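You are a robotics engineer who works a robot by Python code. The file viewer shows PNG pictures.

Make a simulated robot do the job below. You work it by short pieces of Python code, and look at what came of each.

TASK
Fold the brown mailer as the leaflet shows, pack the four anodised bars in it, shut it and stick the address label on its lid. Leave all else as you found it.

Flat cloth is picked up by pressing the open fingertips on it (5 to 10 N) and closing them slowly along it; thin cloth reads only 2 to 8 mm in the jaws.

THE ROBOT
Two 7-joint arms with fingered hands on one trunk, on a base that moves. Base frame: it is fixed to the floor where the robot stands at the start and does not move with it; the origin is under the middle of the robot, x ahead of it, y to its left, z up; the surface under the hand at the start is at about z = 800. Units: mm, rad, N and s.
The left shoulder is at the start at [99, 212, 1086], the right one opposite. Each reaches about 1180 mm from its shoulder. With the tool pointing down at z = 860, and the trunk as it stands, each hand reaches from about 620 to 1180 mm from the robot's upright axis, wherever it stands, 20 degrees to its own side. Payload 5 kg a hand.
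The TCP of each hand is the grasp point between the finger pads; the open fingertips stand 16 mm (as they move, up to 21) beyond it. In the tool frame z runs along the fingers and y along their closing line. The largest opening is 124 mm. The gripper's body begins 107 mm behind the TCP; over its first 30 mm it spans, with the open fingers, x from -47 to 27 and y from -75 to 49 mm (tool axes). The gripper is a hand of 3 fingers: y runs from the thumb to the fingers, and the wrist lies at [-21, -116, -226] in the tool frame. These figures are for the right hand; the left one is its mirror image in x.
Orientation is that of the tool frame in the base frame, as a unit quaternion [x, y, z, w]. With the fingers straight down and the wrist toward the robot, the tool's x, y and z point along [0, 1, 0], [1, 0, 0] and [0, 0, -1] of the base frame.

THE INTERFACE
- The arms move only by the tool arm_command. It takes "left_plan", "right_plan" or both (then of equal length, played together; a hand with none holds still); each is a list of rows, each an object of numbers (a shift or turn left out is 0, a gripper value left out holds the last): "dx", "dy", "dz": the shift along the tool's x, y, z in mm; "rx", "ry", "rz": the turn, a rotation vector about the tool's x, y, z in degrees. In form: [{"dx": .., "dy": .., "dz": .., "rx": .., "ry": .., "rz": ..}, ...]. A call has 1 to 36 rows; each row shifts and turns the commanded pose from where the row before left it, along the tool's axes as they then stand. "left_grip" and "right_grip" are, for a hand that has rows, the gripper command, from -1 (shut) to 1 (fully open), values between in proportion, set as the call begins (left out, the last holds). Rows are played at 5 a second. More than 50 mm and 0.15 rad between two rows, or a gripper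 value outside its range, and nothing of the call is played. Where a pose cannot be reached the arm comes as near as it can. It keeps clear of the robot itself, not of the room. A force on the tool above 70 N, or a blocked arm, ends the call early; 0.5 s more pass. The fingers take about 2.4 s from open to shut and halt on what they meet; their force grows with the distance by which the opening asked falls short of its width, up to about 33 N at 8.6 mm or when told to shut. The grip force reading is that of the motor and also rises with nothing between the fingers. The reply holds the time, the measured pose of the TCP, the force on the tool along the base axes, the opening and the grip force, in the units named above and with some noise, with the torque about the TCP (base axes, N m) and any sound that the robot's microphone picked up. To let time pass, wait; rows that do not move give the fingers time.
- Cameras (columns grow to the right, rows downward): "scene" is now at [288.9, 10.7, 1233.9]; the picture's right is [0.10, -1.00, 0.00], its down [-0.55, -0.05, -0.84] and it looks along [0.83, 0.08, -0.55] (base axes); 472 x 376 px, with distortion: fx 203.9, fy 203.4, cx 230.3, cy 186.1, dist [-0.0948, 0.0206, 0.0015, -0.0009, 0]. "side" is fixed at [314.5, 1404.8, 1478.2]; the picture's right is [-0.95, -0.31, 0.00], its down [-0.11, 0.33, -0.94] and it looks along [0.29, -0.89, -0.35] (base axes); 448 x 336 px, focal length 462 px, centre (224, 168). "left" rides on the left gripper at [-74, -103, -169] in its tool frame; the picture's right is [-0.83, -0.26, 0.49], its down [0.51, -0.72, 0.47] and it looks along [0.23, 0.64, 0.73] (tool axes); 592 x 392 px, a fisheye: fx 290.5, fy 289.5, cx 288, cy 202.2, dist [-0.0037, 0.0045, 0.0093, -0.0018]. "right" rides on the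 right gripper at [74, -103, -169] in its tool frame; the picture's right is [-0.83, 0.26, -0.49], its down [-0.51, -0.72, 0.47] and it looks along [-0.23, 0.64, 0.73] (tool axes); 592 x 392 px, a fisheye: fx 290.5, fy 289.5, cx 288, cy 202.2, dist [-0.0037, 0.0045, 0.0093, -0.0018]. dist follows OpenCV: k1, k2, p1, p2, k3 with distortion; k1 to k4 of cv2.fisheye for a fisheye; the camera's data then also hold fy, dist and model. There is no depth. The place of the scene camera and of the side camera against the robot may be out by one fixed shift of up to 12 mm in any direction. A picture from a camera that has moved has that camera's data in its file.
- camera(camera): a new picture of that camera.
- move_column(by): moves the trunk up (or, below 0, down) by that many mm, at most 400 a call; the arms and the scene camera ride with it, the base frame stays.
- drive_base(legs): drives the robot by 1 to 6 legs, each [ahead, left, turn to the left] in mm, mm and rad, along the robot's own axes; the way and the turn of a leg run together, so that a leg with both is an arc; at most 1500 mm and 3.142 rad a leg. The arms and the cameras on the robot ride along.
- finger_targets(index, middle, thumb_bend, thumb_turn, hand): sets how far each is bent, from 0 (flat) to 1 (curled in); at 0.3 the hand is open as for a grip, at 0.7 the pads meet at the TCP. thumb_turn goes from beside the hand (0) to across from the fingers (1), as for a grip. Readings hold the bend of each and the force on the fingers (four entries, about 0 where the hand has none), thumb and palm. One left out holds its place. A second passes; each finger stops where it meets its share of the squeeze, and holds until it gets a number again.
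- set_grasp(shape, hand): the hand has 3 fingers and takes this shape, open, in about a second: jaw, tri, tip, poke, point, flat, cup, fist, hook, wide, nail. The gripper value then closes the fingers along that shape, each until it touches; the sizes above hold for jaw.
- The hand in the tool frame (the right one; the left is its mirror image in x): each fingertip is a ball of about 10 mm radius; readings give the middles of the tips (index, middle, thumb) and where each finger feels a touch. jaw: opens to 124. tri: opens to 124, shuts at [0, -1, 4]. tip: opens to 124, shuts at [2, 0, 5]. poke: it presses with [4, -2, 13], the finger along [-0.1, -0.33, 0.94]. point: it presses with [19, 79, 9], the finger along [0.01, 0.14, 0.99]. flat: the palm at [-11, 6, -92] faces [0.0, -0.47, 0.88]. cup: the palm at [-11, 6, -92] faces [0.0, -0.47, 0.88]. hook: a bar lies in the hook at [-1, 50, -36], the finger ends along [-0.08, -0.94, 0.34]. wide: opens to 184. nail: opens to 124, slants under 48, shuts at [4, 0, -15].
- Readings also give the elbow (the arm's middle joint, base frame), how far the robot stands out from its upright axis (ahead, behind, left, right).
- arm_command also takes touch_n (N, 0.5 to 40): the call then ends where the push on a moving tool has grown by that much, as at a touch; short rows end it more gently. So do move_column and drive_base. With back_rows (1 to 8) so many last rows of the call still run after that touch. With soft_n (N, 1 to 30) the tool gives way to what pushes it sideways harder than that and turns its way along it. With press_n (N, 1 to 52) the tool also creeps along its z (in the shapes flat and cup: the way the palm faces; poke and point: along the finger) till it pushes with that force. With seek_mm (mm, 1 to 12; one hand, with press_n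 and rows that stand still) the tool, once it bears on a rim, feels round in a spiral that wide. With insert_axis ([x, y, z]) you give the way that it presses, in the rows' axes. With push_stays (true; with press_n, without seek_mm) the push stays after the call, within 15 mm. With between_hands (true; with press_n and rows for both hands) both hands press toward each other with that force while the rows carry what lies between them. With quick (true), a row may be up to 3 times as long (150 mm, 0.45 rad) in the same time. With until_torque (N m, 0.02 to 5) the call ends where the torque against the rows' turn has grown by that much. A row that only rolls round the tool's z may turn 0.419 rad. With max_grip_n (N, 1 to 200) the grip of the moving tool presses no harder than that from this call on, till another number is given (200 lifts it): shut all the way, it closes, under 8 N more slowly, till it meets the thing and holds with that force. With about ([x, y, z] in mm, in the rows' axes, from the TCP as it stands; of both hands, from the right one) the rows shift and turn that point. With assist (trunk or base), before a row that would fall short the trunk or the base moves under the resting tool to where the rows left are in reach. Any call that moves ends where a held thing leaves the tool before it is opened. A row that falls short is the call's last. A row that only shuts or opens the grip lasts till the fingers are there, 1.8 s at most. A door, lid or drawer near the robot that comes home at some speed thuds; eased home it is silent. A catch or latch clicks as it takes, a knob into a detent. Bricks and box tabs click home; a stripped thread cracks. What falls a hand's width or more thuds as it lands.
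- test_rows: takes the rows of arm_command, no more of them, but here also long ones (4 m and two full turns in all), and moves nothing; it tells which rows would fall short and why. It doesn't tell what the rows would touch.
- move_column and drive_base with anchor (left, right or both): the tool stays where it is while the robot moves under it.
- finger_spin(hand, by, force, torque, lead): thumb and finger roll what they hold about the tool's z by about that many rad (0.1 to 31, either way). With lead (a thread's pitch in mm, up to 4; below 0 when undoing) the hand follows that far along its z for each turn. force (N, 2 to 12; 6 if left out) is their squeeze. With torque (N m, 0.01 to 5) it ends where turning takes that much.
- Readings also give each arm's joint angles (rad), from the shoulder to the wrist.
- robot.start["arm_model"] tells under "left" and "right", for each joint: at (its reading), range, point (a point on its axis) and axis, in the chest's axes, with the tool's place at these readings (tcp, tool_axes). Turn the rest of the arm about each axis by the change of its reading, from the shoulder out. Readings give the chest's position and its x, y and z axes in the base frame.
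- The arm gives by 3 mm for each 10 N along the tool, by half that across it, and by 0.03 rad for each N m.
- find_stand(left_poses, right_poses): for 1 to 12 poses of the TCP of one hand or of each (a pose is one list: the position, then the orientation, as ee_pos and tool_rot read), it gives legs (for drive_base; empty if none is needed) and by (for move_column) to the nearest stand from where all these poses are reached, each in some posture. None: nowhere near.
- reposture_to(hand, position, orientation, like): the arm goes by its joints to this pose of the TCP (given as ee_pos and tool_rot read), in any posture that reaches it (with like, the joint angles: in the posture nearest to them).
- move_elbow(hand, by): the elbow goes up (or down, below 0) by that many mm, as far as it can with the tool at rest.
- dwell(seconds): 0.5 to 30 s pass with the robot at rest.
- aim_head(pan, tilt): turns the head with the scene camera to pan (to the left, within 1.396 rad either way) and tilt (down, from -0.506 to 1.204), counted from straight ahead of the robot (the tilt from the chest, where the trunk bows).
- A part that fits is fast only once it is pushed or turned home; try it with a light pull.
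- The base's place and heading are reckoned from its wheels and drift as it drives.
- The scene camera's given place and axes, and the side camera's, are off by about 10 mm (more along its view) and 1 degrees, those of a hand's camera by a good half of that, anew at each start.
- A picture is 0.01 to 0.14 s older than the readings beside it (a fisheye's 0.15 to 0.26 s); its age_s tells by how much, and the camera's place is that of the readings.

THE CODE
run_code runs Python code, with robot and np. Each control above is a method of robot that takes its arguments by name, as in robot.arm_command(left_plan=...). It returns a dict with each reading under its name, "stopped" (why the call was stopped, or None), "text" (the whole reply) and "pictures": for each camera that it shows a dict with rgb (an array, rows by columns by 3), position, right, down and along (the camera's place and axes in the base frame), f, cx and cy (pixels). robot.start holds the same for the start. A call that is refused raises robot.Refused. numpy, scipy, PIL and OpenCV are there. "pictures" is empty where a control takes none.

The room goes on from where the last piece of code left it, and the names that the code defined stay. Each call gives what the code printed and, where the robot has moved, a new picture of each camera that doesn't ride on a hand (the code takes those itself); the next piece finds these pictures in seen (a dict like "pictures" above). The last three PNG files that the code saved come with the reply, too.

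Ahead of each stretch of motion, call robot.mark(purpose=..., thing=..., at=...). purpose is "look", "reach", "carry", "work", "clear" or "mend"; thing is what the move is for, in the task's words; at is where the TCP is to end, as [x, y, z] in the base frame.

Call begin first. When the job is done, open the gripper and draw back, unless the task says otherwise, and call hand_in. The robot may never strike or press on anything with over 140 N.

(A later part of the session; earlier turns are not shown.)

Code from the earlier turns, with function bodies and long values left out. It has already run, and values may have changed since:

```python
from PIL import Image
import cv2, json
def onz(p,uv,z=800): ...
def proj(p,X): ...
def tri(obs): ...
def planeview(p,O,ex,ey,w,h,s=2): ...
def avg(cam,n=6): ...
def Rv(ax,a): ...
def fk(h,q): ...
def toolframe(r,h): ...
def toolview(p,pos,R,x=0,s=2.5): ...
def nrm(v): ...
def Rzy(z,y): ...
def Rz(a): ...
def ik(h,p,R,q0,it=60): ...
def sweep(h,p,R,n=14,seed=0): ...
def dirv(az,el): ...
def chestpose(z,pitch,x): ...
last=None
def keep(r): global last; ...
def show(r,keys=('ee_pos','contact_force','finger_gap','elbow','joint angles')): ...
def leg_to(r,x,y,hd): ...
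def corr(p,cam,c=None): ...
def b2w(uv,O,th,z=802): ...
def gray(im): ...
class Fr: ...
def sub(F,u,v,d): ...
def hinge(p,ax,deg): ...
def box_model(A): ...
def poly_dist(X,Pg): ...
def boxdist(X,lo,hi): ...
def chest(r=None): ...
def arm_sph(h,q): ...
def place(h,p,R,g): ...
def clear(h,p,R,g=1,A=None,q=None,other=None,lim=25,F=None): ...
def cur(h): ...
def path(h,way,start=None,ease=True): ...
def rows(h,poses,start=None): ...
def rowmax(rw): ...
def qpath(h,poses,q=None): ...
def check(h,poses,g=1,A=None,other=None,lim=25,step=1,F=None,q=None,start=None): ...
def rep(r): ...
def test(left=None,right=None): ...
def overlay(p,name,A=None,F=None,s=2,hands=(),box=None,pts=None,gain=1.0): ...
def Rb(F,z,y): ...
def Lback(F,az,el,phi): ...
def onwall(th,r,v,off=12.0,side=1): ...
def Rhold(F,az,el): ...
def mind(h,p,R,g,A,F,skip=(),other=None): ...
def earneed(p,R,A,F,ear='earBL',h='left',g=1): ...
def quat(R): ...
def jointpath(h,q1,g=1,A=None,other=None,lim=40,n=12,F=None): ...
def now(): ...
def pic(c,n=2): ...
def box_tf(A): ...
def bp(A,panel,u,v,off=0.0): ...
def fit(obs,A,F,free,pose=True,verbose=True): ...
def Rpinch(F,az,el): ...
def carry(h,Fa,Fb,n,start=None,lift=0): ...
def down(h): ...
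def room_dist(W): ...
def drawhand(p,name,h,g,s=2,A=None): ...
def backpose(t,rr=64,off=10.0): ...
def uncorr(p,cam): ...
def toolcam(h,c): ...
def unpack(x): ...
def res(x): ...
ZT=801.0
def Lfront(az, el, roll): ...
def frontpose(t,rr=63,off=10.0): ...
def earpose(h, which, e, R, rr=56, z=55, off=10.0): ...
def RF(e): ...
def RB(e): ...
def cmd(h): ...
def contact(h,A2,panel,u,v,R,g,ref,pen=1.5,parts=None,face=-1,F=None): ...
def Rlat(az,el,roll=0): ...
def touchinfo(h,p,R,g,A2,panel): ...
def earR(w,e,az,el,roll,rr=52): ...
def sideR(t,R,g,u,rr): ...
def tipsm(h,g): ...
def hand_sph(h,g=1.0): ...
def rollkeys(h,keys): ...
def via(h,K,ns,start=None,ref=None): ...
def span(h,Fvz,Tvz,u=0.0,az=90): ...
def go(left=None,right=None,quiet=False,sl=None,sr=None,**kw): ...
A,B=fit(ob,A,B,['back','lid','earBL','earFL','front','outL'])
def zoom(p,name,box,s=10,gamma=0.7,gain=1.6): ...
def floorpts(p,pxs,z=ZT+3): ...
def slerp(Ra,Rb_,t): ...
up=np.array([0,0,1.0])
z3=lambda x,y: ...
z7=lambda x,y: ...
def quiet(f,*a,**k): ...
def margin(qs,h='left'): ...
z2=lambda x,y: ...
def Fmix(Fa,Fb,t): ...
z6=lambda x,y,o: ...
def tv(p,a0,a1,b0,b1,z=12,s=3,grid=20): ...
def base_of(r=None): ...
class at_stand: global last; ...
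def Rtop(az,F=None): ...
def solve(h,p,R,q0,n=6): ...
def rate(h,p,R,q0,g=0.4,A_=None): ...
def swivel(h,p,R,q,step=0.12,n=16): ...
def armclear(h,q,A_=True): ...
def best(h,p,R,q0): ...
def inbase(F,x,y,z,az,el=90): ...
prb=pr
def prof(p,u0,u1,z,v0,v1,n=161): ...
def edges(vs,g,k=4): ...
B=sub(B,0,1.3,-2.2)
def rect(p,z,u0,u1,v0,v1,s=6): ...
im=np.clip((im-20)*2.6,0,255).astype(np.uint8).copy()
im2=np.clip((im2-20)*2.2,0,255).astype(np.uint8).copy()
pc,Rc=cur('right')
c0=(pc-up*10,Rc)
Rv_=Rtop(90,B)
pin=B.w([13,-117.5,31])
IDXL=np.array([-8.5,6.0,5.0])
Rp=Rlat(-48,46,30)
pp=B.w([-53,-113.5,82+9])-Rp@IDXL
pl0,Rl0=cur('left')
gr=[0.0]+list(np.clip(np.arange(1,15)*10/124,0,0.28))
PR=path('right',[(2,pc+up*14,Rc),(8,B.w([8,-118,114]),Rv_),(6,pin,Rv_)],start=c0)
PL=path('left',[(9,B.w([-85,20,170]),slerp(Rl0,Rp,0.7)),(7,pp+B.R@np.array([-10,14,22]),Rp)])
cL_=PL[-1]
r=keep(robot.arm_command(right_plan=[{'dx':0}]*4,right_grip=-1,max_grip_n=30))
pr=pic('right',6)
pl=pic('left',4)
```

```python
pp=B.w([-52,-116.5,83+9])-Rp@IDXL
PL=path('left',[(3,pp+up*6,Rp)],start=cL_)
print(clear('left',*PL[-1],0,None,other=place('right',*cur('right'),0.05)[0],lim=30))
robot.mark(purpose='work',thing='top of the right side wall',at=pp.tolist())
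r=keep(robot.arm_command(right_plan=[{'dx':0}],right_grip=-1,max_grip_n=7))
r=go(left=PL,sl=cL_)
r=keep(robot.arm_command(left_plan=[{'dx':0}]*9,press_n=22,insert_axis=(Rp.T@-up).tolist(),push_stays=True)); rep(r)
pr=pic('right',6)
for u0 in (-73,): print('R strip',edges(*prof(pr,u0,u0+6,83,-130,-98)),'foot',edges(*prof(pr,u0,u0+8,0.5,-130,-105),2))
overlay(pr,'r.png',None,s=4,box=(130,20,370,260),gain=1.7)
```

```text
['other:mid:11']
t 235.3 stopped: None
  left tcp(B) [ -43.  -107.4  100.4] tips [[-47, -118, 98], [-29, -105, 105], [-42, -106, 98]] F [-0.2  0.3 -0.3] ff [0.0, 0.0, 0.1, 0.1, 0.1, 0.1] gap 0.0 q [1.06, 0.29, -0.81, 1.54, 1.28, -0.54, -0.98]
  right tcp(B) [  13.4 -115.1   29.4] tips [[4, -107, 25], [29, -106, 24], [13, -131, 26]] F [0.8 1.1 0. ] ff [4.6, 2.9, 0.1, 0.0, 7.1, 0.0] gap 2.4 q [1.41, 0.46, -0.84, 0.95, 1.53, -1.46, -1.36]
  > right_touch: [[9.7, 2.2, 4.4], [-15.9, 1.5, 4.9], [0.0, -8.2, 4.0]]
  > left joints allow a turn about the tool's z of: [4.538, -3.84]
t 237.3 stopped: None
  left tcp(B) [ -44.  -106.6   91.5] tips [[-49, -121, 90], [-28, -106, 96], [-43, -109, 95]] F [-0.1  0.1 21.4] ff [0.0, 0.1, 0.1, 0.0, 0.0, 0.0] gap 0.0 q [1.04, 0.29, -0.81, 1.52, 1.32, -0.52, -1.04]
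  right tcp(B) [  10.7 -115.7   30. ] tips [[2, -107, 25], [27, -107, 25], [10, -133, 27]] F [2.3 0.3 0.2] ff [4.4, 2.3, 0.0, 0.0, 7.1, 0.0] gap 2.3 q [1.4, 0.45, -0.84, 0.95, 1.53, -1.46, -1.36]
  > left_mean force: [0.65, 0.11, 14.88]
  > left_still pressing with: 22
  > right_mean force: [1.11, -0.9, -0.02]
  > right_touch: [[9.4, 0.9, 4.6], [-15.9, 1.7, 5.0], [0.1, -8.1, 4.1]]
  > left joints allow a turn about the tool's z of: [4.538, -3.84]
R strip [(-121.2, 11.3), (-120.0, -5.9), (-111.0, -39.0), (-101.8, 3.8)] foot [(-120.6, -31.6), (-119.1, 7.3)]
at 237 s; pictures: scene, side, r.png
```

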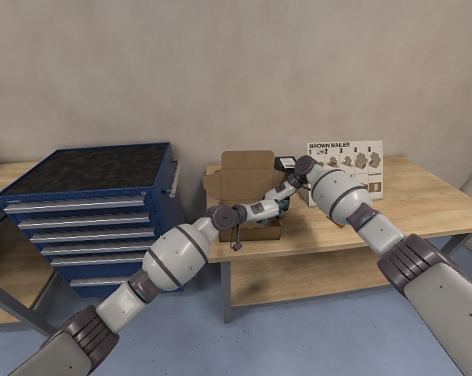

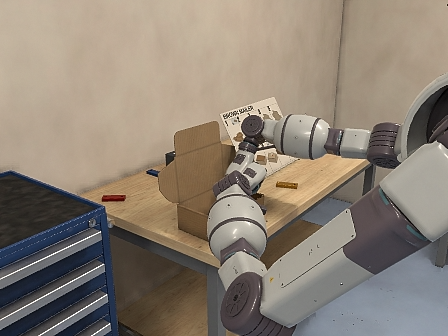

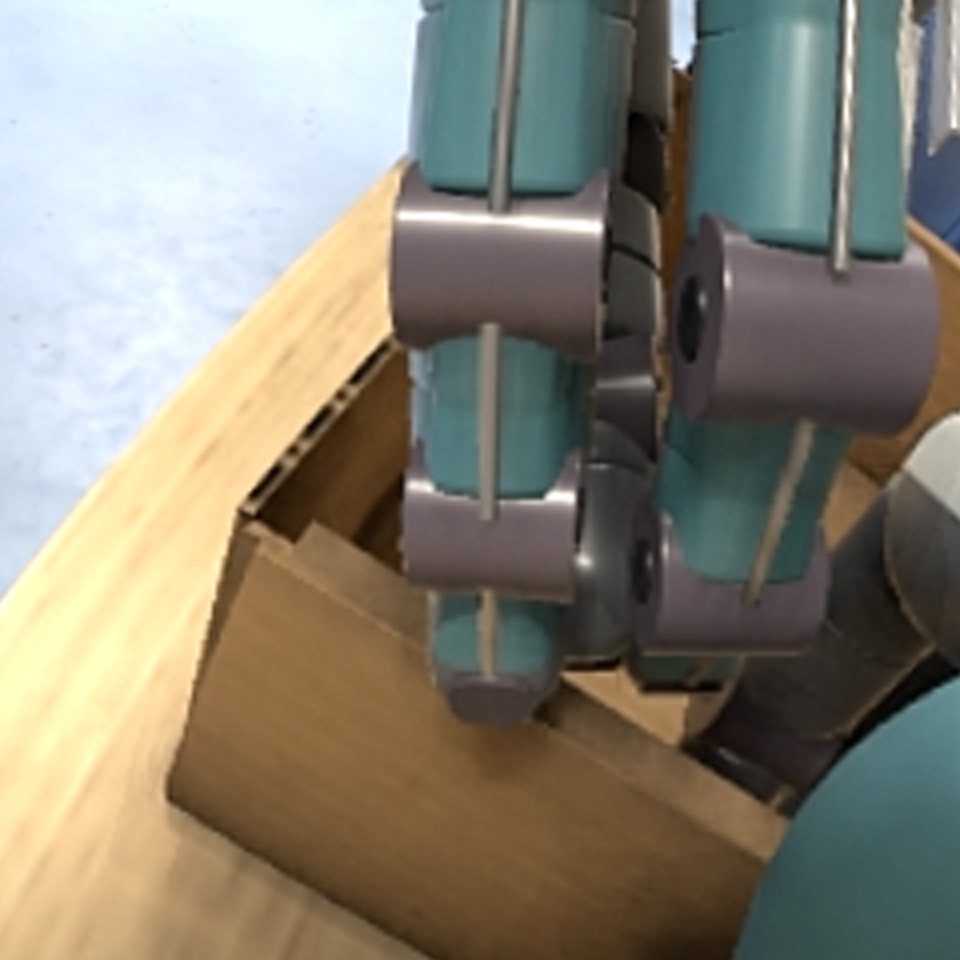

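```python
print(np.round(B.l(prb['position'])))
for u0 in (-66,-50,-30,-10,10): print(u0,'L top',edges(*prof(prb,u0,u0+14,81.5,92,145,213),4),'L foot',edges(*prof(prb,u0,u0+14,3,95,130),2))
q=proj(prb,B.w([-40,115,60]))[0].astype(int); print(q)
zoom(prb,'a.png',(q[0]-55,q[1]-55,q[0]+55,q[1]+55),9,1.0,1.7)
pl=pic('left',8); overlay(pl,'l.png',None,s=2,gain=1.5)
print(last['text'])
```

```text
[ -79. -268.  240.]
-66 L top [(108.8, -1.0), (110.0, -1.1), (117.5, 4.8), (118.2, 4.8)] L foot [(111.0, -4.1), (116.7, 1.4)]
-50 L top [(117.0, 3.9), (126.0, 2.2), (143.2, -2.3), (144.8, -2.8)] L foot [(111.4, -6.0), (117.1, 1.6)]
-30 L top [(126.2, 4.7), (127.0, 5.0), (127.8, 4.9), (128.5, 4.2)] L foot [(111.0, -6.6), (111.8, -7.7)]
-10 L top [(118.0, 3.5), (118.5, 3.4), (119.0, 3.4), (128.2, 1.3)] L foot [(111.4, -5.8), (112.1, -6.0)]
10 L top [(127.0, -6.6), (127.8, -6.6), (128.5, -6.3), (129.2, -5.5)] L foot [(111.6, -6.7), (112.1, -6.7)]
[282 139]
time_s: 237.3
left_ee_pos: [658.2, 44.4, 892.5]
left_tool_rot: [0.921, -0.08, 0.161, 0.347]
left_contact_force: [-0.1, 0.1, 21.4]
left_mean force: [0.65, 0.11, 14.88]
left_still pressing with: 22
left_ft_torque: [-0.18, 0.04, 0.01]
left_finger_gap: 0.0
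left_gripper_force: 4.7
left_shape: wide
left_bend: [0.68, 0.71, 0.72, 1.0]
left_finger forces: [0.0, 0.1, 0.1, 0.0, 0.0, 0.0]
left_fingertips: [[-9.5, 10.5, 6.0], [16.0, 2.7, 4.6], [1.2, 3.9, -1.4]]
left_joint angles: [1.044, 0.29, -0.813, 1.525, 1.325, -0.518, -1.04]
left_elbow: [480.4, 680.3, 925.0]
right_ee_pos: [705.6, 15.5, 831.0]
right_tool_rot: [0.19, 0.982, -0.004, -0.002]
right_contact_force: [2.2, -0.6, 0.2]
right_mean force: [1.11, -0.9, -0.02]
right_ft_torque: [0.04, 0.0, -0.01]
right_finger_gap: 2.3
right_gripper_force: 6.8
right_shape: jaw
right_bend: [0.7, 0.7, 0.67, 1.0]
right_finger forces: [4.4, 2.3, 0.0, 0.0, 7.1, 0.0]
right_fingertips: [[8.9, 8.5, 4.5], [-16.0, 8.6, 5.2], [0.7, -17.0, 3.3]]
right_touch: [[9.4, 0.9, 4.6], [-15.9, 1.7, 5.0], [0.1, -8.1, 4.1]]
right_joint angles: [1.405, 0.454, -0.845, 0.949, 1.529, -1.457, -1.358]
right_elbow: [252.0, -5.0, 1066.7]
left joints allow a turn about the tool's z of: [4.538, -3.84]
trunk travel left (down, up): [-474.0, 90.0]
robot x, y, heading: [16.0, 539.3, -0.438]
stands out: [924.0, 260.0, 417.0, 489.0]
chest position: [55.4, 525.5, 1290.5]
chest axes: [[0.8325, -0.3923, -0.3912], [0.4261, 0.9047, -0.0005], [0.3541, -0.1663, 0.9203]]
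head pan, tilt: [-0.002, 0.62]
at 237 s; pictures: a.png, l.png
```

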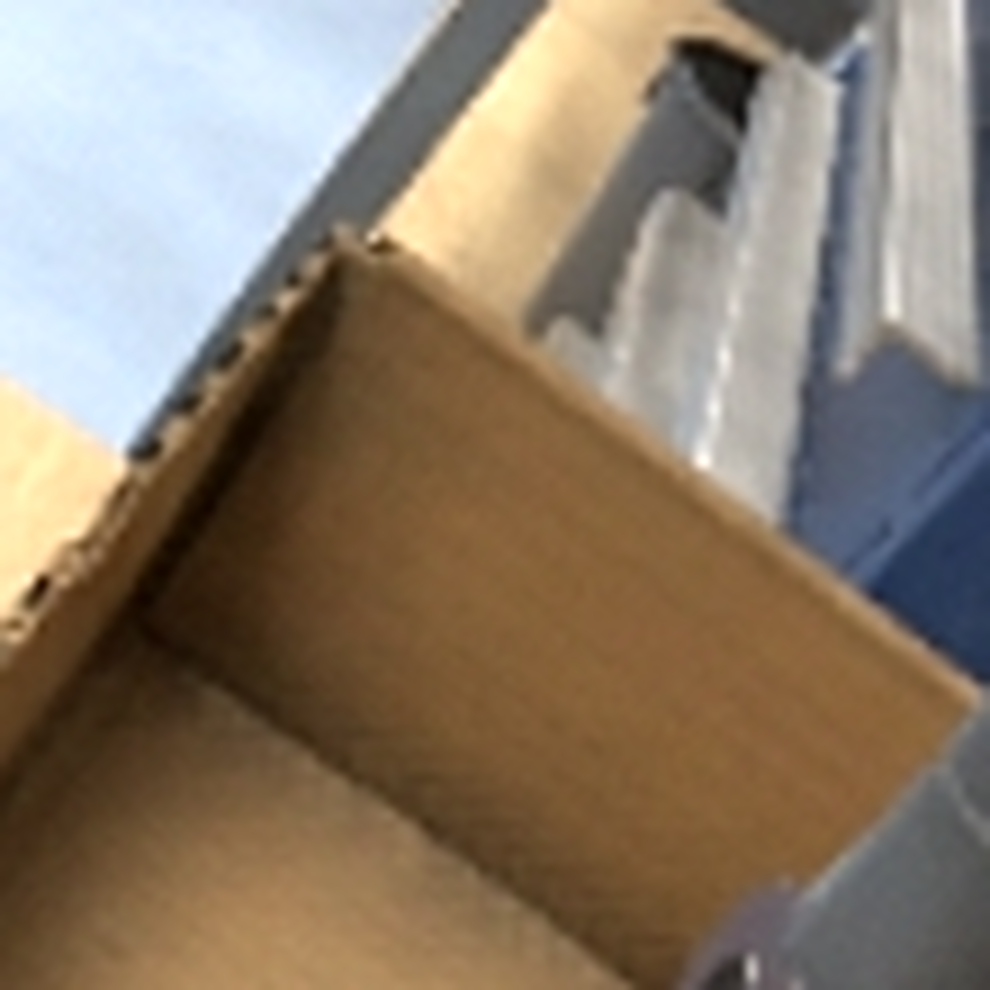

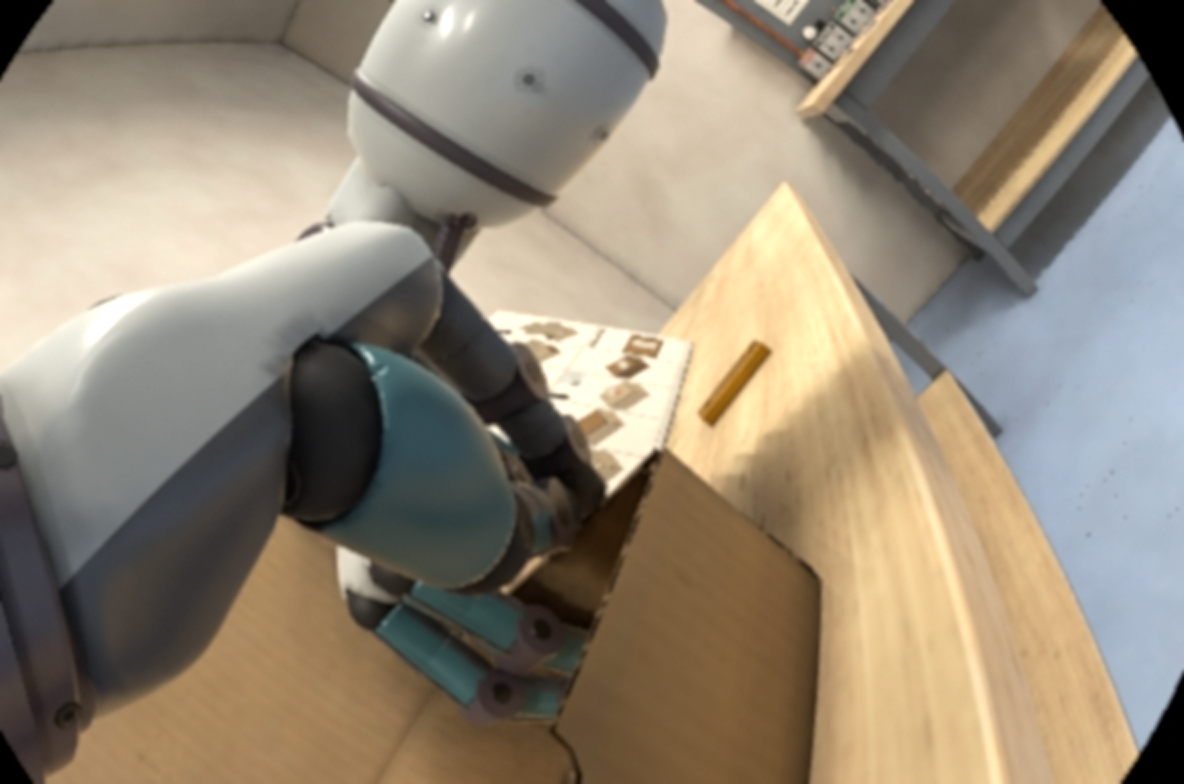

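```python
ax=(Rp.T@-up).tolist()
def heard(r): return [l for l in r['text'].split('\n') if l.startswith('heard')]
robot.mark(purpose='work',thing='top of the right side wall',at=pp.tolist())
r=keep(robot.arm_command(left_plan=[{'dx':0}]*2,press_n=4,insert_axis=ax,push_stays=True)); print(heard(r),r['left_contact_force'])
r=keep(robot.arm_command(right_plan=[{'dx':0}]*2,right_grip=26/62-1)); print(heard(r),r['left_contact_force'],r['right_finger forces'])
r=keep(robot.arm_command(left_plan=[{'dx':0}]*10,press_n=34,insert_axis=ax)); rep(r)
F_=np.array(r['left_contact_force']); Tq=np.array(r['left_ft_torque'])*1000
print('cop',np.round(B.l(cur('left')[0]+np.cross(F_,Tq)/(F_@F_)),1))
pr=pic('right',6)
for u0 in (-73,): print('R strip',edges(*prof(pr,u0,u0+6,83,-130,-98)),'foot',edges(*prof(pr,u0,u0+8,0.5,-130,-105),2))
overlay(pr,'r.png',None,s=4,box=(130,20,370,260),gain=1.7)
```

```text
[] [0.0, -1.0, 8.3]
[] [-0.6, -1.1, 5.3] [0.1, 0.0, 0.1, 0.1, 0.1, 0.1]
t 242.2 stopped: None
  left tcp(B) [ -45.  -105.4   89.3] tips [[-49, -122, 89], [-28, -107, 93], [-44, -108, 94]] F [ 1.8  1.1 33. ] ff [0.1, 0.0, 0.1, 0.1, 56.6, 0.1] gap 0.0 q [1.04, 0.29, -0.81, 1.52, 1.35, -0.51, -1.07]
  right tcp(B) [   9.9 -113.9   31.3] tips [[1, -91, 26], [25, -91, 26], [10, -138, 28]] F [-0.2  0.5  0.9] ff [0.0, 0.1, 0.1, 0.0, 0.0, 0.1] gap 28.2 q [1.4, 0.46, -0.84, 0.95, 1.53, -1.46, -1.36]
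  > left_mean force: [1.28, 0.33, 26.5]
  > left_touch: [-, -, [1.9, 4.4, 6.9]]
  > right_mean force: [-0.16, -0.05, -0.03]
  > left joints allow a turn about the tool's z of: [4.538, -3.84]
cop [ -44.2 -116.2   89.6]
R strip [(-123.2, 10.3), (-122.0, -12.3), (-114.0, -29.4), (-100.0, 22.4)] foot [(-122.0, -30.2), (-120.5, 6.7)]
at 242 s; pictures: scene, side, r.png
```

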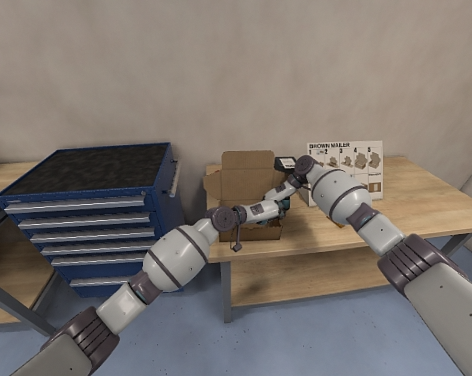

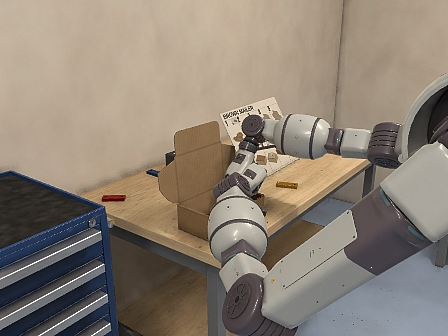

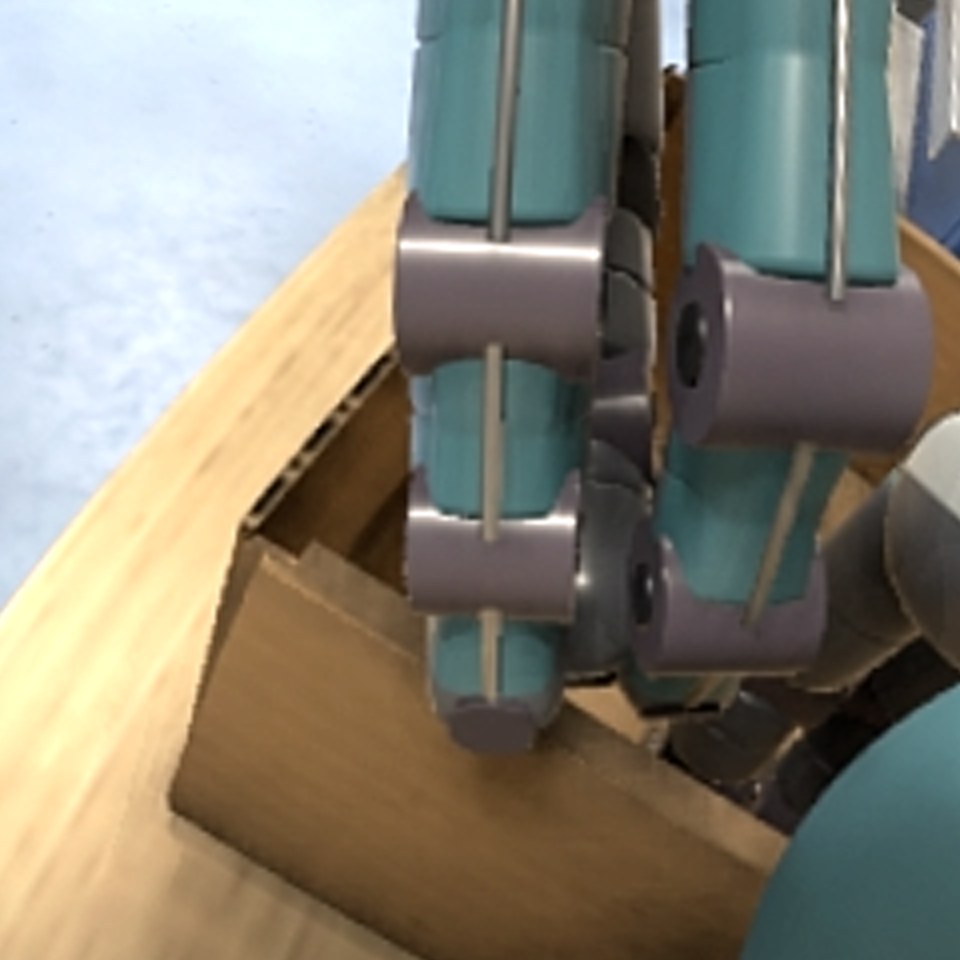

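```python
r=keep(robot.arm_command(left_plan=[{'dx':0}]*7,press_n=44,insert_axis=ax)); rep(r)
F_=np.array(r['left_contact_force']); Tq=np.array(r['left_ft_torque'])*1000
print('cop',np.round(B.l(cur('left')[0]+np.cross(F_,Tq)/(F_@F_)),1))
pr=pic('right',6)
for u0 in (-73,): print('R strip',edges(*prof(pr,u0,u0+6,83,-130,-104)),'foot',edges(*prof(pr,u0,u0+8,0.5,-130,-105),2))
overlay(pr,'r.png',None,s=4,box=(130,20,370,260),gain=1.7)
```

```text
t 243.8 stopped: None
  left tcp(B) [ -45.1 -105.8   87.7] tips [[-49, -124, 89], [-27, -107, 94], [-44, -109, 93]] F [ 2.7  0.7 43.2] ff [23.9, 0.0, 0.0, 0.1, 58.6, 0.1] gap 0.0 q [1.03, 0.29, -0.81, 1.51, 1.36, -0.5, -1.09]
  right tcp(B) [  10.5 -115.1   32.8] tips [[1, -92, 27], [25, -92, 27], [11, -139, 30]] F [ 0.2 -0.2 -0.5] ff [0.0, 0.0, 0.1, 0.0, 0.0, 0.0] gap 28.2 q [1.4, 0.46, -0.84, 0.95, 1.53, -1.46, -1.36]
  > left_mean force: [2.78, 0.0, 41.0]
  > left_touch: [[-7.8, 9.0, 6.4], -, [1.8, 5.4, 6.5]]
  > right_mean force: [0.15, -0.09, 0.16]
  > left joints allow a turn about the tool's z of: [4.538, -3.84]
cop [ -43.2 -118.    87.8]
R strip [(-122.5, 9.7), (-121.4, -8.3), (-113.4, -37.2), (-112.0, 4.0)] foot [(-121.2, -29.4), (-119.7, 6.7)]
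at 244 s; pictures: scene, side, r.png
```

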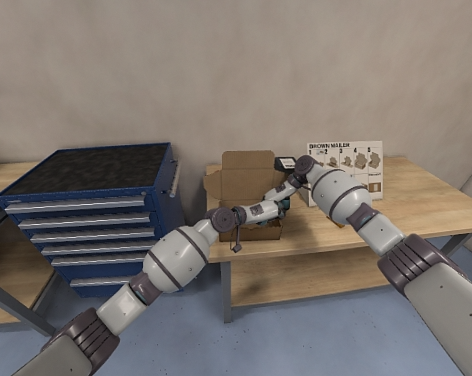

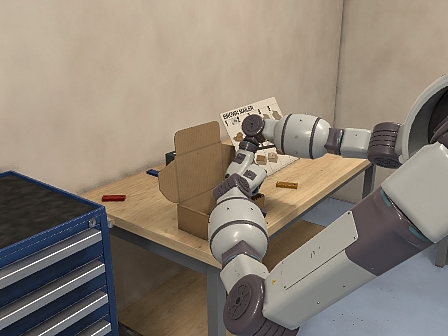

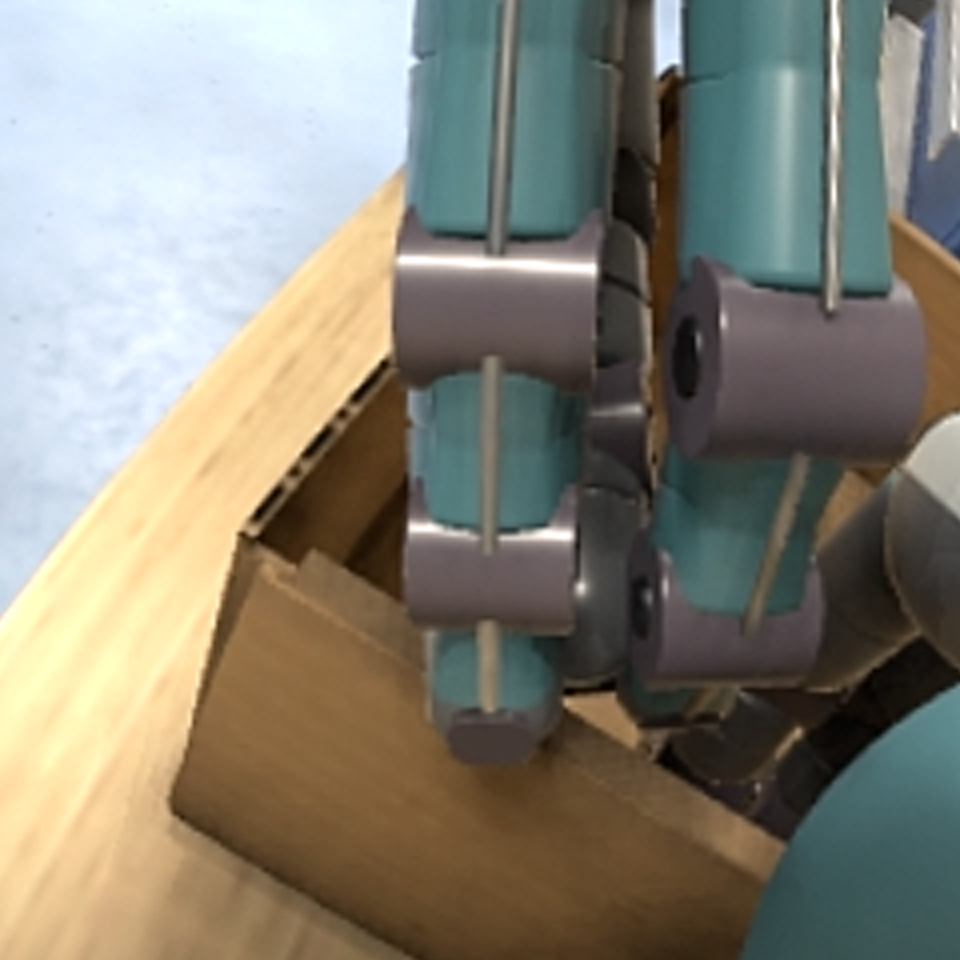

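```python
B=sub(B,0,-2.8,0)
def align(a,b):
    a,b=nrm(a),nrm(b); w=np.cross(a,b); return Rv(w,np.arctan2(np.linalg.norm(w),a@b))
POK=np.array([4,-2,13.0]); POKD=nrm(np.array([-0.1,-0.33,0.94]))
Rk=Rtop(90,B); Rk=align(Rk@POKD,-up)@Rk
pk=B.w([-8,-112.0,83])-Rk@POK
pl0,Rl0=cur('left'); cl=(pl0-up*18,Rl0)
F0=base_of(); LT=inbase(F0,740,200,365,-55,80)
PL=path('left',[(3,pl0+B.R@np.array([-8,8,22]),Rl0),(6,B.w([-90,60,230]),slerp(Rl0,LT[1],0.5)),(8,*LT)],start=cl)
pr0,Rr0=cur('right')
PR=path('right',[(4,pr0,Rr0),(5,pr0+B.R@np.array([-6,-2,88]),Rr0),(4,pk+up*32,Rk)])
PR+= [PR[-1]]*(len(PL)-len(PR))
check('left',PL,0,A,start=cl,lim=12,other=[place('right',*x,0.22)[0] for x in PR]); check('right',PR,0.22,A,lim=3)
robot.mark(purpose='mend',thing='top of the right side wall',at=pk.tolist())
```

```text
left 17 rows, max (np.float64(42.1), np.float64(0.08))
   0 ['front:thb:-3', 'earFR:idx_tip:-11', 'outR:idx:-9', 'stripR:idx:-9', 'inR:mid_tip:-8']  
   1 ['front:thb:7', 'earFR:idx_tip:-1', 'outR:idx_tip:-1', 'stripR:idx_tip:-2', 'inR:idx_tip:-2']  
   2 ['stripR:thb_tip:11', 'inR:thb_tip:11', 'other:mid:12']  
   3 ['other:mid_tip:10']  
   q end [ 1.38  0.78 -0.53  1.8   1.43 -1.41 -0.22] elbow [-262.  484.  312.]
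right 17 rows, max (np.float64(25.4), np.float64(0.123))
   q end [ 1.42  0.47 -0.68  0.88  1.8  -1.62 -1.36] elbow [-275. -464.  278.]
at 244 s; pictures: none, as the robot has not moved
```

```python
PR=path('right',[(4,pr0,Rr0),(5,pr0+B.R@np.array([-6,-2,88]),Rr0),(5,pk+up*36,Rk)])
r=go(left=PL,right=PR,sl=cl); print(heard(r))
r=keep(robot.set_grasp(shape='poke',hand='right')); rep(r); print(r['right_fingertips'],r['right_bend'])
pr=pic('right',8); pc,Rc=cur('right'); X=pc+Rc@POK
print(np.round(B.l(X),1),np.round(B.l(pr['position'])))
for u0 in (-73,-60): print('R strip',edges(*prof(pr,u0,u0+8,83,-130,-98)),'foot',edges(*prof(pr,u0,u0+8,0.5,-130,-105),2))
overlay(pr,'r.png',None,s=4,box=(150,130,400,360),gain=1.5,pts=np.array([X,np.r_[X[:2],ZT+83.5]]))
```

```text
t 248.5 stopped: None
  left tcp(B) [-66.9 261.4 370.8] tips [[-69, 246, 366], [-53, 267, 367], [-65, 259, 370]] F [ 0.2 -0.   0.1] ff [0.0, 0.1, 0.0, 0.1, 0.0, 0.0] gap 0.0 q [1.42, 0.74, -0.54, 1.78, 1.4, -1.47, -0.2]
  right tcp(B) [  -0.4 -116.2  128.9] tips [[-9, -93, 133], [14, -92, 130], [-1, -138, 118]] F [ 0.9 -0.3 -0.2] ff [0.0, 0.0, 0.1, 0.1, 0.1, 0.1] gap 28.2 q [1.43, 0.48, -0.7, 0.89, 1.81, -1.62, -1.35]
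  > left joints allow a turn about the tool's z of: [2.793, -3.142]
  > right joints allow a turn about the tool's z of: [4.363, -0.698]
[]
t 250.2 stopped: None
  left tcp(B) [-67.  261.5 370.7] tips [[-71, 247, 366], [-53, 267, 367], [-65, 259, 371]] F [0.9 0.2 0.2] ff [0.1, 0.1, 0.1, 0.0, 0.0, 0.0] gap 0.0 q [1.42, 0.74, -0.54, 1.78, 1.4, -1.47, -0.2]
  right tcp(B) [  -0.4 -116.3  128.9] tips [[-4, -101, 128], [18, -138, 178], [-47, -87, 184]] F [ 0.1 -0.7 -0.3] ff [0.0, 0.1, 0.0, 0.0, 0.0, 0.1] gap 0.0 q [1.43, 0.48, -0.7, 0.89, 1.81, -1.62, -1.35]
[[3.0, 14.2, 6.7], [-12.8, -3.7, -55.2], [51.8, 44.6, -36.8]] [0.61, 0.92, 0.0, 0.08]
[  -5.8 -114.   116.5] [ -59. -274.  266.]
R strip [(-117.0, 13.9), (-111.2, 1.9), (-108.4, -48.0), (-106.2, 4.4)] foot [(-116.2, -39.6), (-114.4, 9.7)]
R strip [(-116.8, 13.4), (-109.0, -24.1), (-106.8, 2.7), (-106.0, 2.4)] foot [(-116.7, -35.9), (-114.5, 7.7)]
at 251 s; pictures: scene, side, r.png
```

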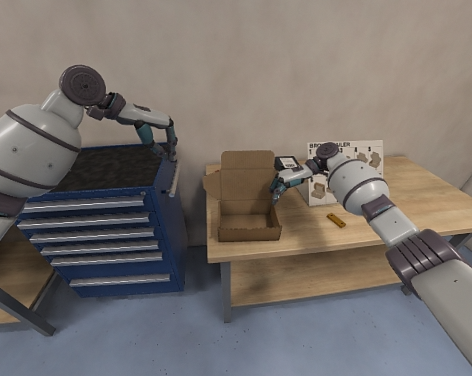

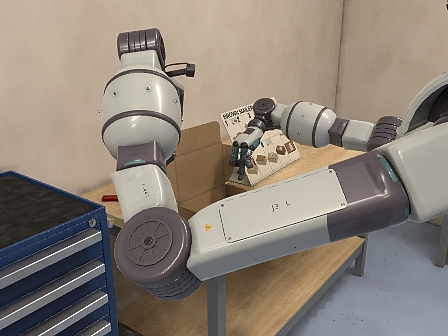

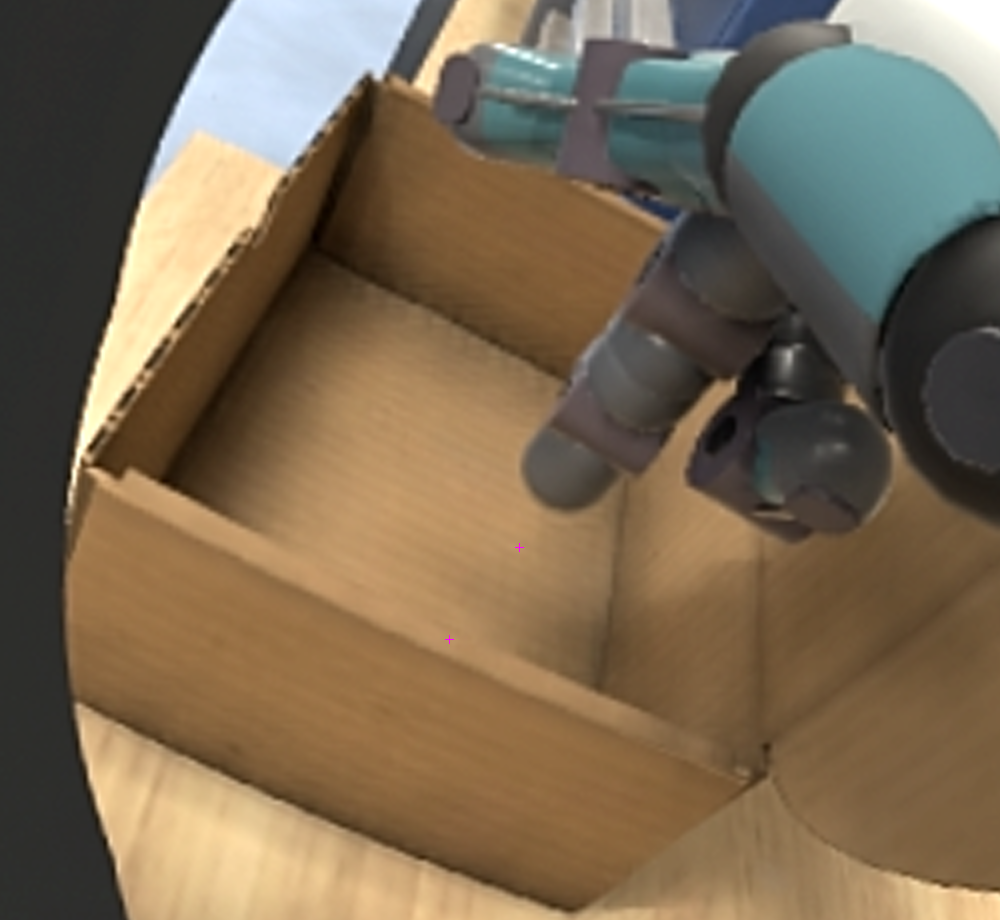

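```python
P=path('right',[(3,pk+up*12,Rk)])+[(pk+up*12,Rk)]
r=go(right=P,right_grip=-1); print(r['right_fingertips'],r['right_bend'])
pr=pic('right',8); pc,Rc=cur('right'); X=pc+Rc@np.array(r['right_fingertips'][0])
print(np.round(B.l(X),1),np.round(B.l(pr['position'])))
for u0 in (-73,-60,-45,30): print('R strip',edges(*prof(pr,u0,u0+8,83,-130,-98)),'foot',edges(*prof(pr,u0,u0+8,0.5,-130,-105),2))
overlay(pr,'r.png',None,s=6,box=(170,200,350,340),gain=1.5,pts=np.array([X,np.r_[X[:2],ZT+83.5]]))
```

```text
t 252.5 stopped: None
  left tcp(B) [-67.  261.5 370.7] tips [[-69, 248, 366], [-53, 267, 369], [-65, 258, 372]] F [-0.1 -0.8  0. ] ff [0.0, 0.1, 0.1, 0.1, 0.1, 0.0] gap 0.0 q [1.42, 0.74, -0.54, 1.78, 1.4, -1.47, -0.2]
  right tcp(B) [  -3.3 -113.5  108. ] tips [[-5, -98, 106], [15, -135, 158], [-50, -85, 162]] F [-0.8 -0.4  0. ] ff [0.0, 0.0, 0.0, 0.0, 0.0, 0.0] gap 0.0 q [1.4, 0.47, -0.69, 0.89, 1.8, -1.6, -1.38]
  > right joints allow a turn about the tool's z of: [4.363, -0.698]
[[1.3, 13.5, 7.2], [-12.7, -3.9, -55.9], [51.1, 44.5, -36.9]] [0.61, 0.93, 0.0, 0.1]
[ -5.1 -98.4 105.8] [ -62. -274.  245.]
R strip [(-118.6, 11.7), (-112.6, 2.2), (-110.0, -45.1), (-107.8, 3.9)] foot [(-118.0, -39.3), (-115.9, 7.5)]
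R strip [(-121.0, -1.7), (-118.6, 11.0), (-110.6, -17.0), (-108.0, 2.4)] foot [(-118.3, -35.8), (-116.2, 8.8)]
R strip [(-120.8, -2.1), (-118.8, 12.1), (-118.4, 12.1), (-112.0, -2.2)] foot [(-118.8, -40.2), (-116.7, 7.9)]
R strip [(-120.8, 3.7), (-119.2, 2.8), (-116.0, 1.5), (-112.6, -11.9)] foot [(-120.5, -29.3), (-118.3, 6.8)]
at 254 s; pictures: scene, side, r.png
```

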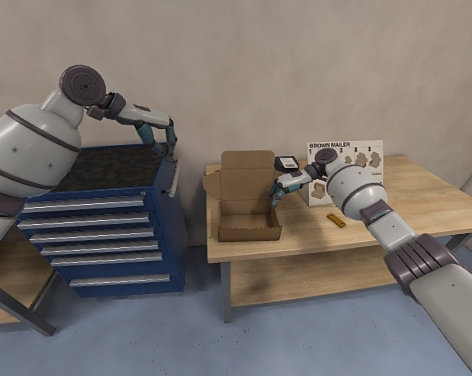

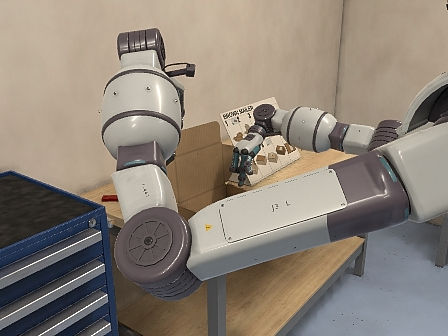

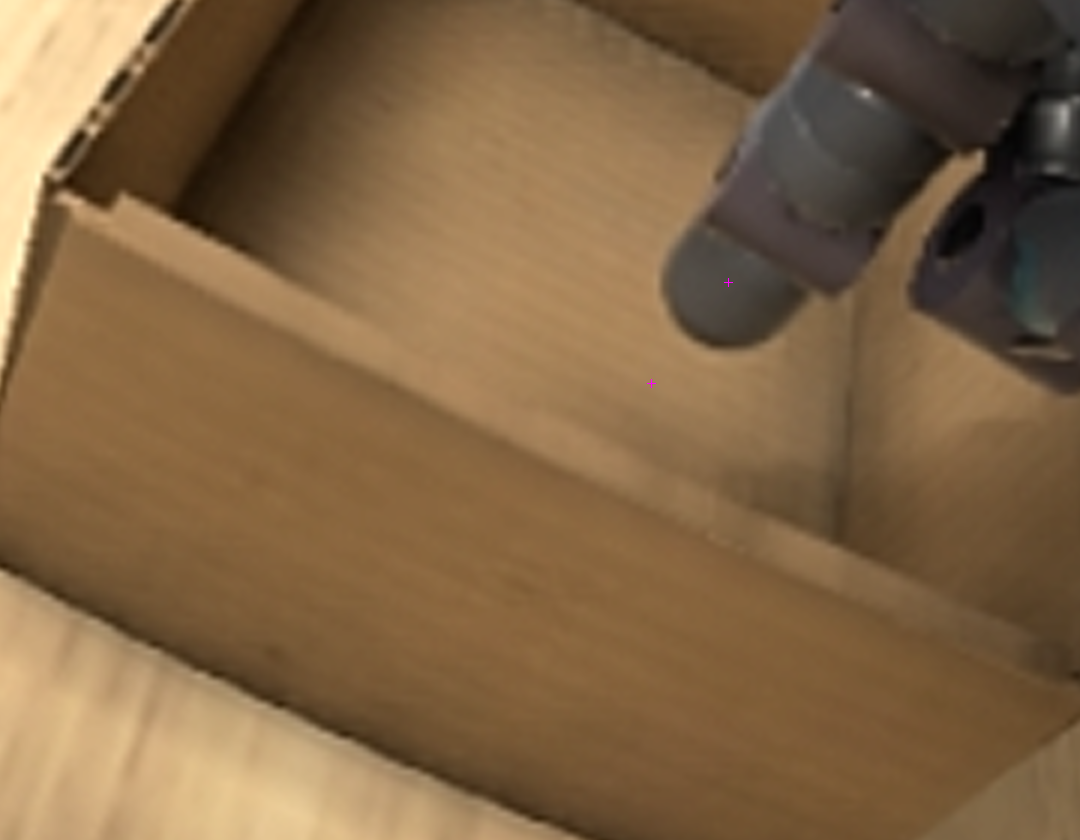

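```python
pc,Rc=cur('right'); tgt=pc+B.R@np.array([0,-15,-8])
robot.mark(purpose='work',thing='top of the right side wall',at=(tgt-up*6).tolist())
r=go(right=path('right',[(2,tgt,Rc)]),quiet=True); print(heard(r))
r=keep(robot.arm_command(right_plan=[{'dx':0}]*8,press_n=32,insert_axis=(Rc.T@-up).tolist())); rep(r)
F_=np.array(r['right_contact_force']); Tq=np.array(r['right_ft_torque'])*1000
print('cop',np.round(B.l(cur('right')[0]+np.cross(F_,Tq)/(F_@F_)),1))
pr=pic('right',3)
for u0 in (-73,-60): print('R strip',edges(*prof(pr,u0,u0+8,83,-130,-98)),'foot',edges(*prof(pr,u0,u0+8,0.5,-130,-105),2))
overlay(pr,'r.png',None,s=6,box=(170,170,350,310),gain=1.5)
```

```text
[]
t 257.7 stopped: None
  left tcp(B) [-70.3 261.4 370.8] tips [[-78, 254, 368], [-55, 266, 367], [-64, 253, 377]] F [-0.9  0.2  0. ] ff [0.0, 0.0, 0.0, 0.0, 0.1, 0.1] gap 0.0 q [1.42, 0.74, -0.54, 1.78, 1.4, -1.47, -0.2]
  right tcp(B) [  -2.6 -127.8   91.5] tips [[-8, -127, 88], [15, -150, 141], [-52, -100, 146]] F [ 3.4 -1.3 33.5] ff [32.2, 0.1, 0.0, 0.0, 0.0, 0.0] gap 0.0 q [1.4, 0.46, -0.68, 0.81, 1.8, -1.61, -1.45]
  > left_mean force: [0.2, 0.08, 0.17]
  > right_mean force: [0.65, 0.41, 21.75]
  > right_touch: [[3.3, -1.4, 8.6], -, -]
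  > right joints allow a turn about the tool's z of: [4.363, -0.524]
cop [  -5.8 -126.2   91.9]
R strip [(-127.4, -16.8), (-124.4, 0.7), (-119.0, 0.7), (-116.0, 0.7)] foot [(-121.6, -3.1), (-115.8, -7.0)]
R strip [(-129.6, -13.9), (-126.6, 0.7), (-120.6, -0.9), (-115.8, -1.1)] foot [(-122.2, -3.5), (-116.2, -3.7)]
at 259 s; pictures: scene, side, r.png
```

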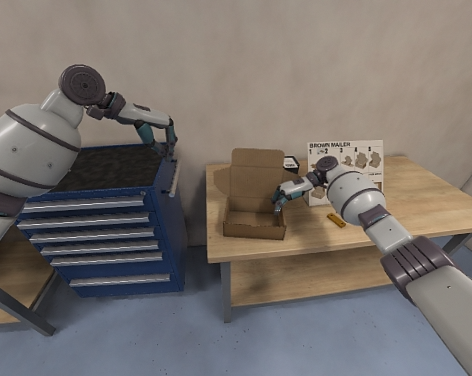

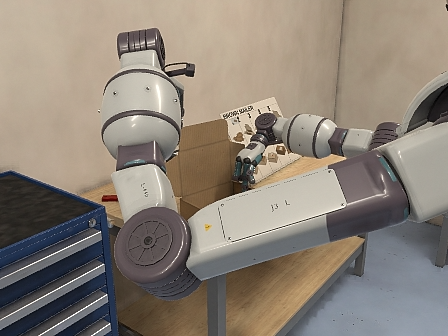

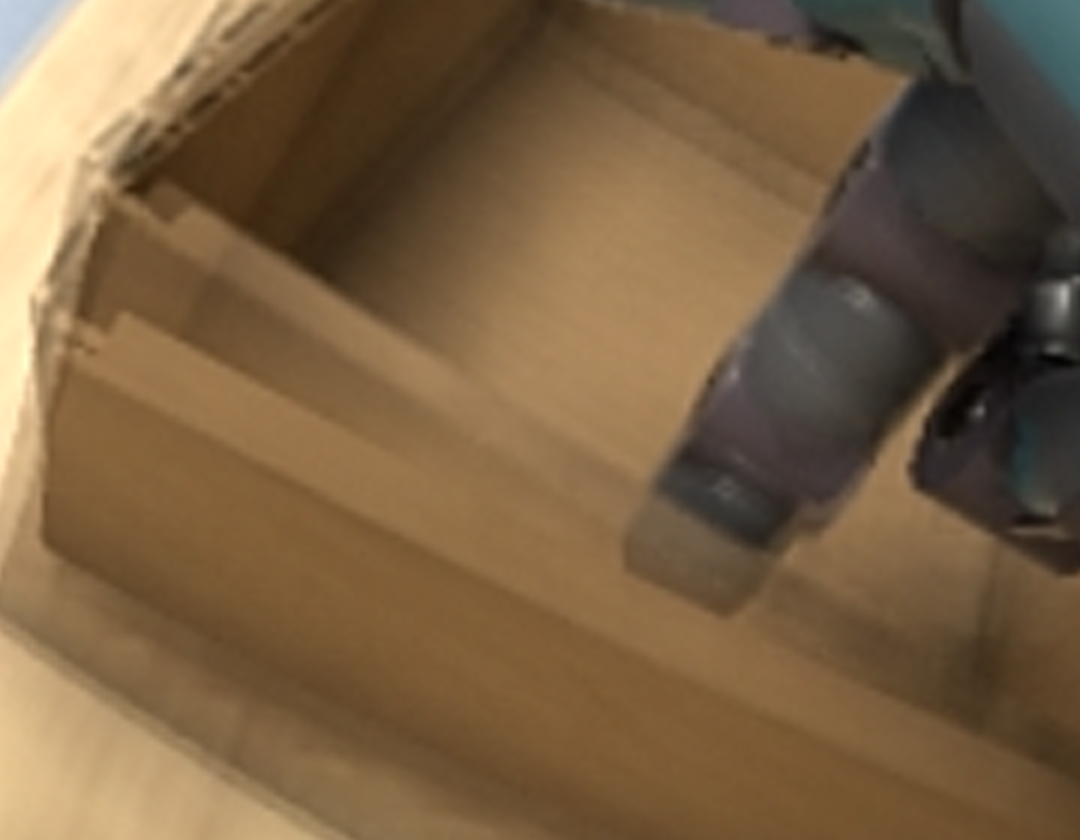

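```python
pr=pic('right',4); pl=pic('left',4); ps=pic('scene',4)
overlay(pr,'r.png',None,s=2,gain=1.3); overlay(pl,'l.png',None,s=2,gain=1.3); overlay(ps,'s.png',A,s=7,box=(190,135,340,260),gain=1.2)
print(robot.test_rows(right_plan=[{'dx':0}])['text'])
print(np.round(B.l(np.array(robot.test_rows(right_plan=[{'dx':0}])['right fingertips at the last pose, as now bent (base frame)'])),1))
```

```text
every row is in reach
right fingertips at the last pose, as now bent (base frame): [[689.0, 20.0, 872.0], [696.0, -21.0, 924.0], [654.0, 51.0, 929.0]]
[[  -6.4 -114.9   71. ]
 [  15.5 -150.4  123. ]
 [ -50.4  -99.3  128. ]]
at 260 s; pictures: scene, side, r.png, l.png, s.png
```

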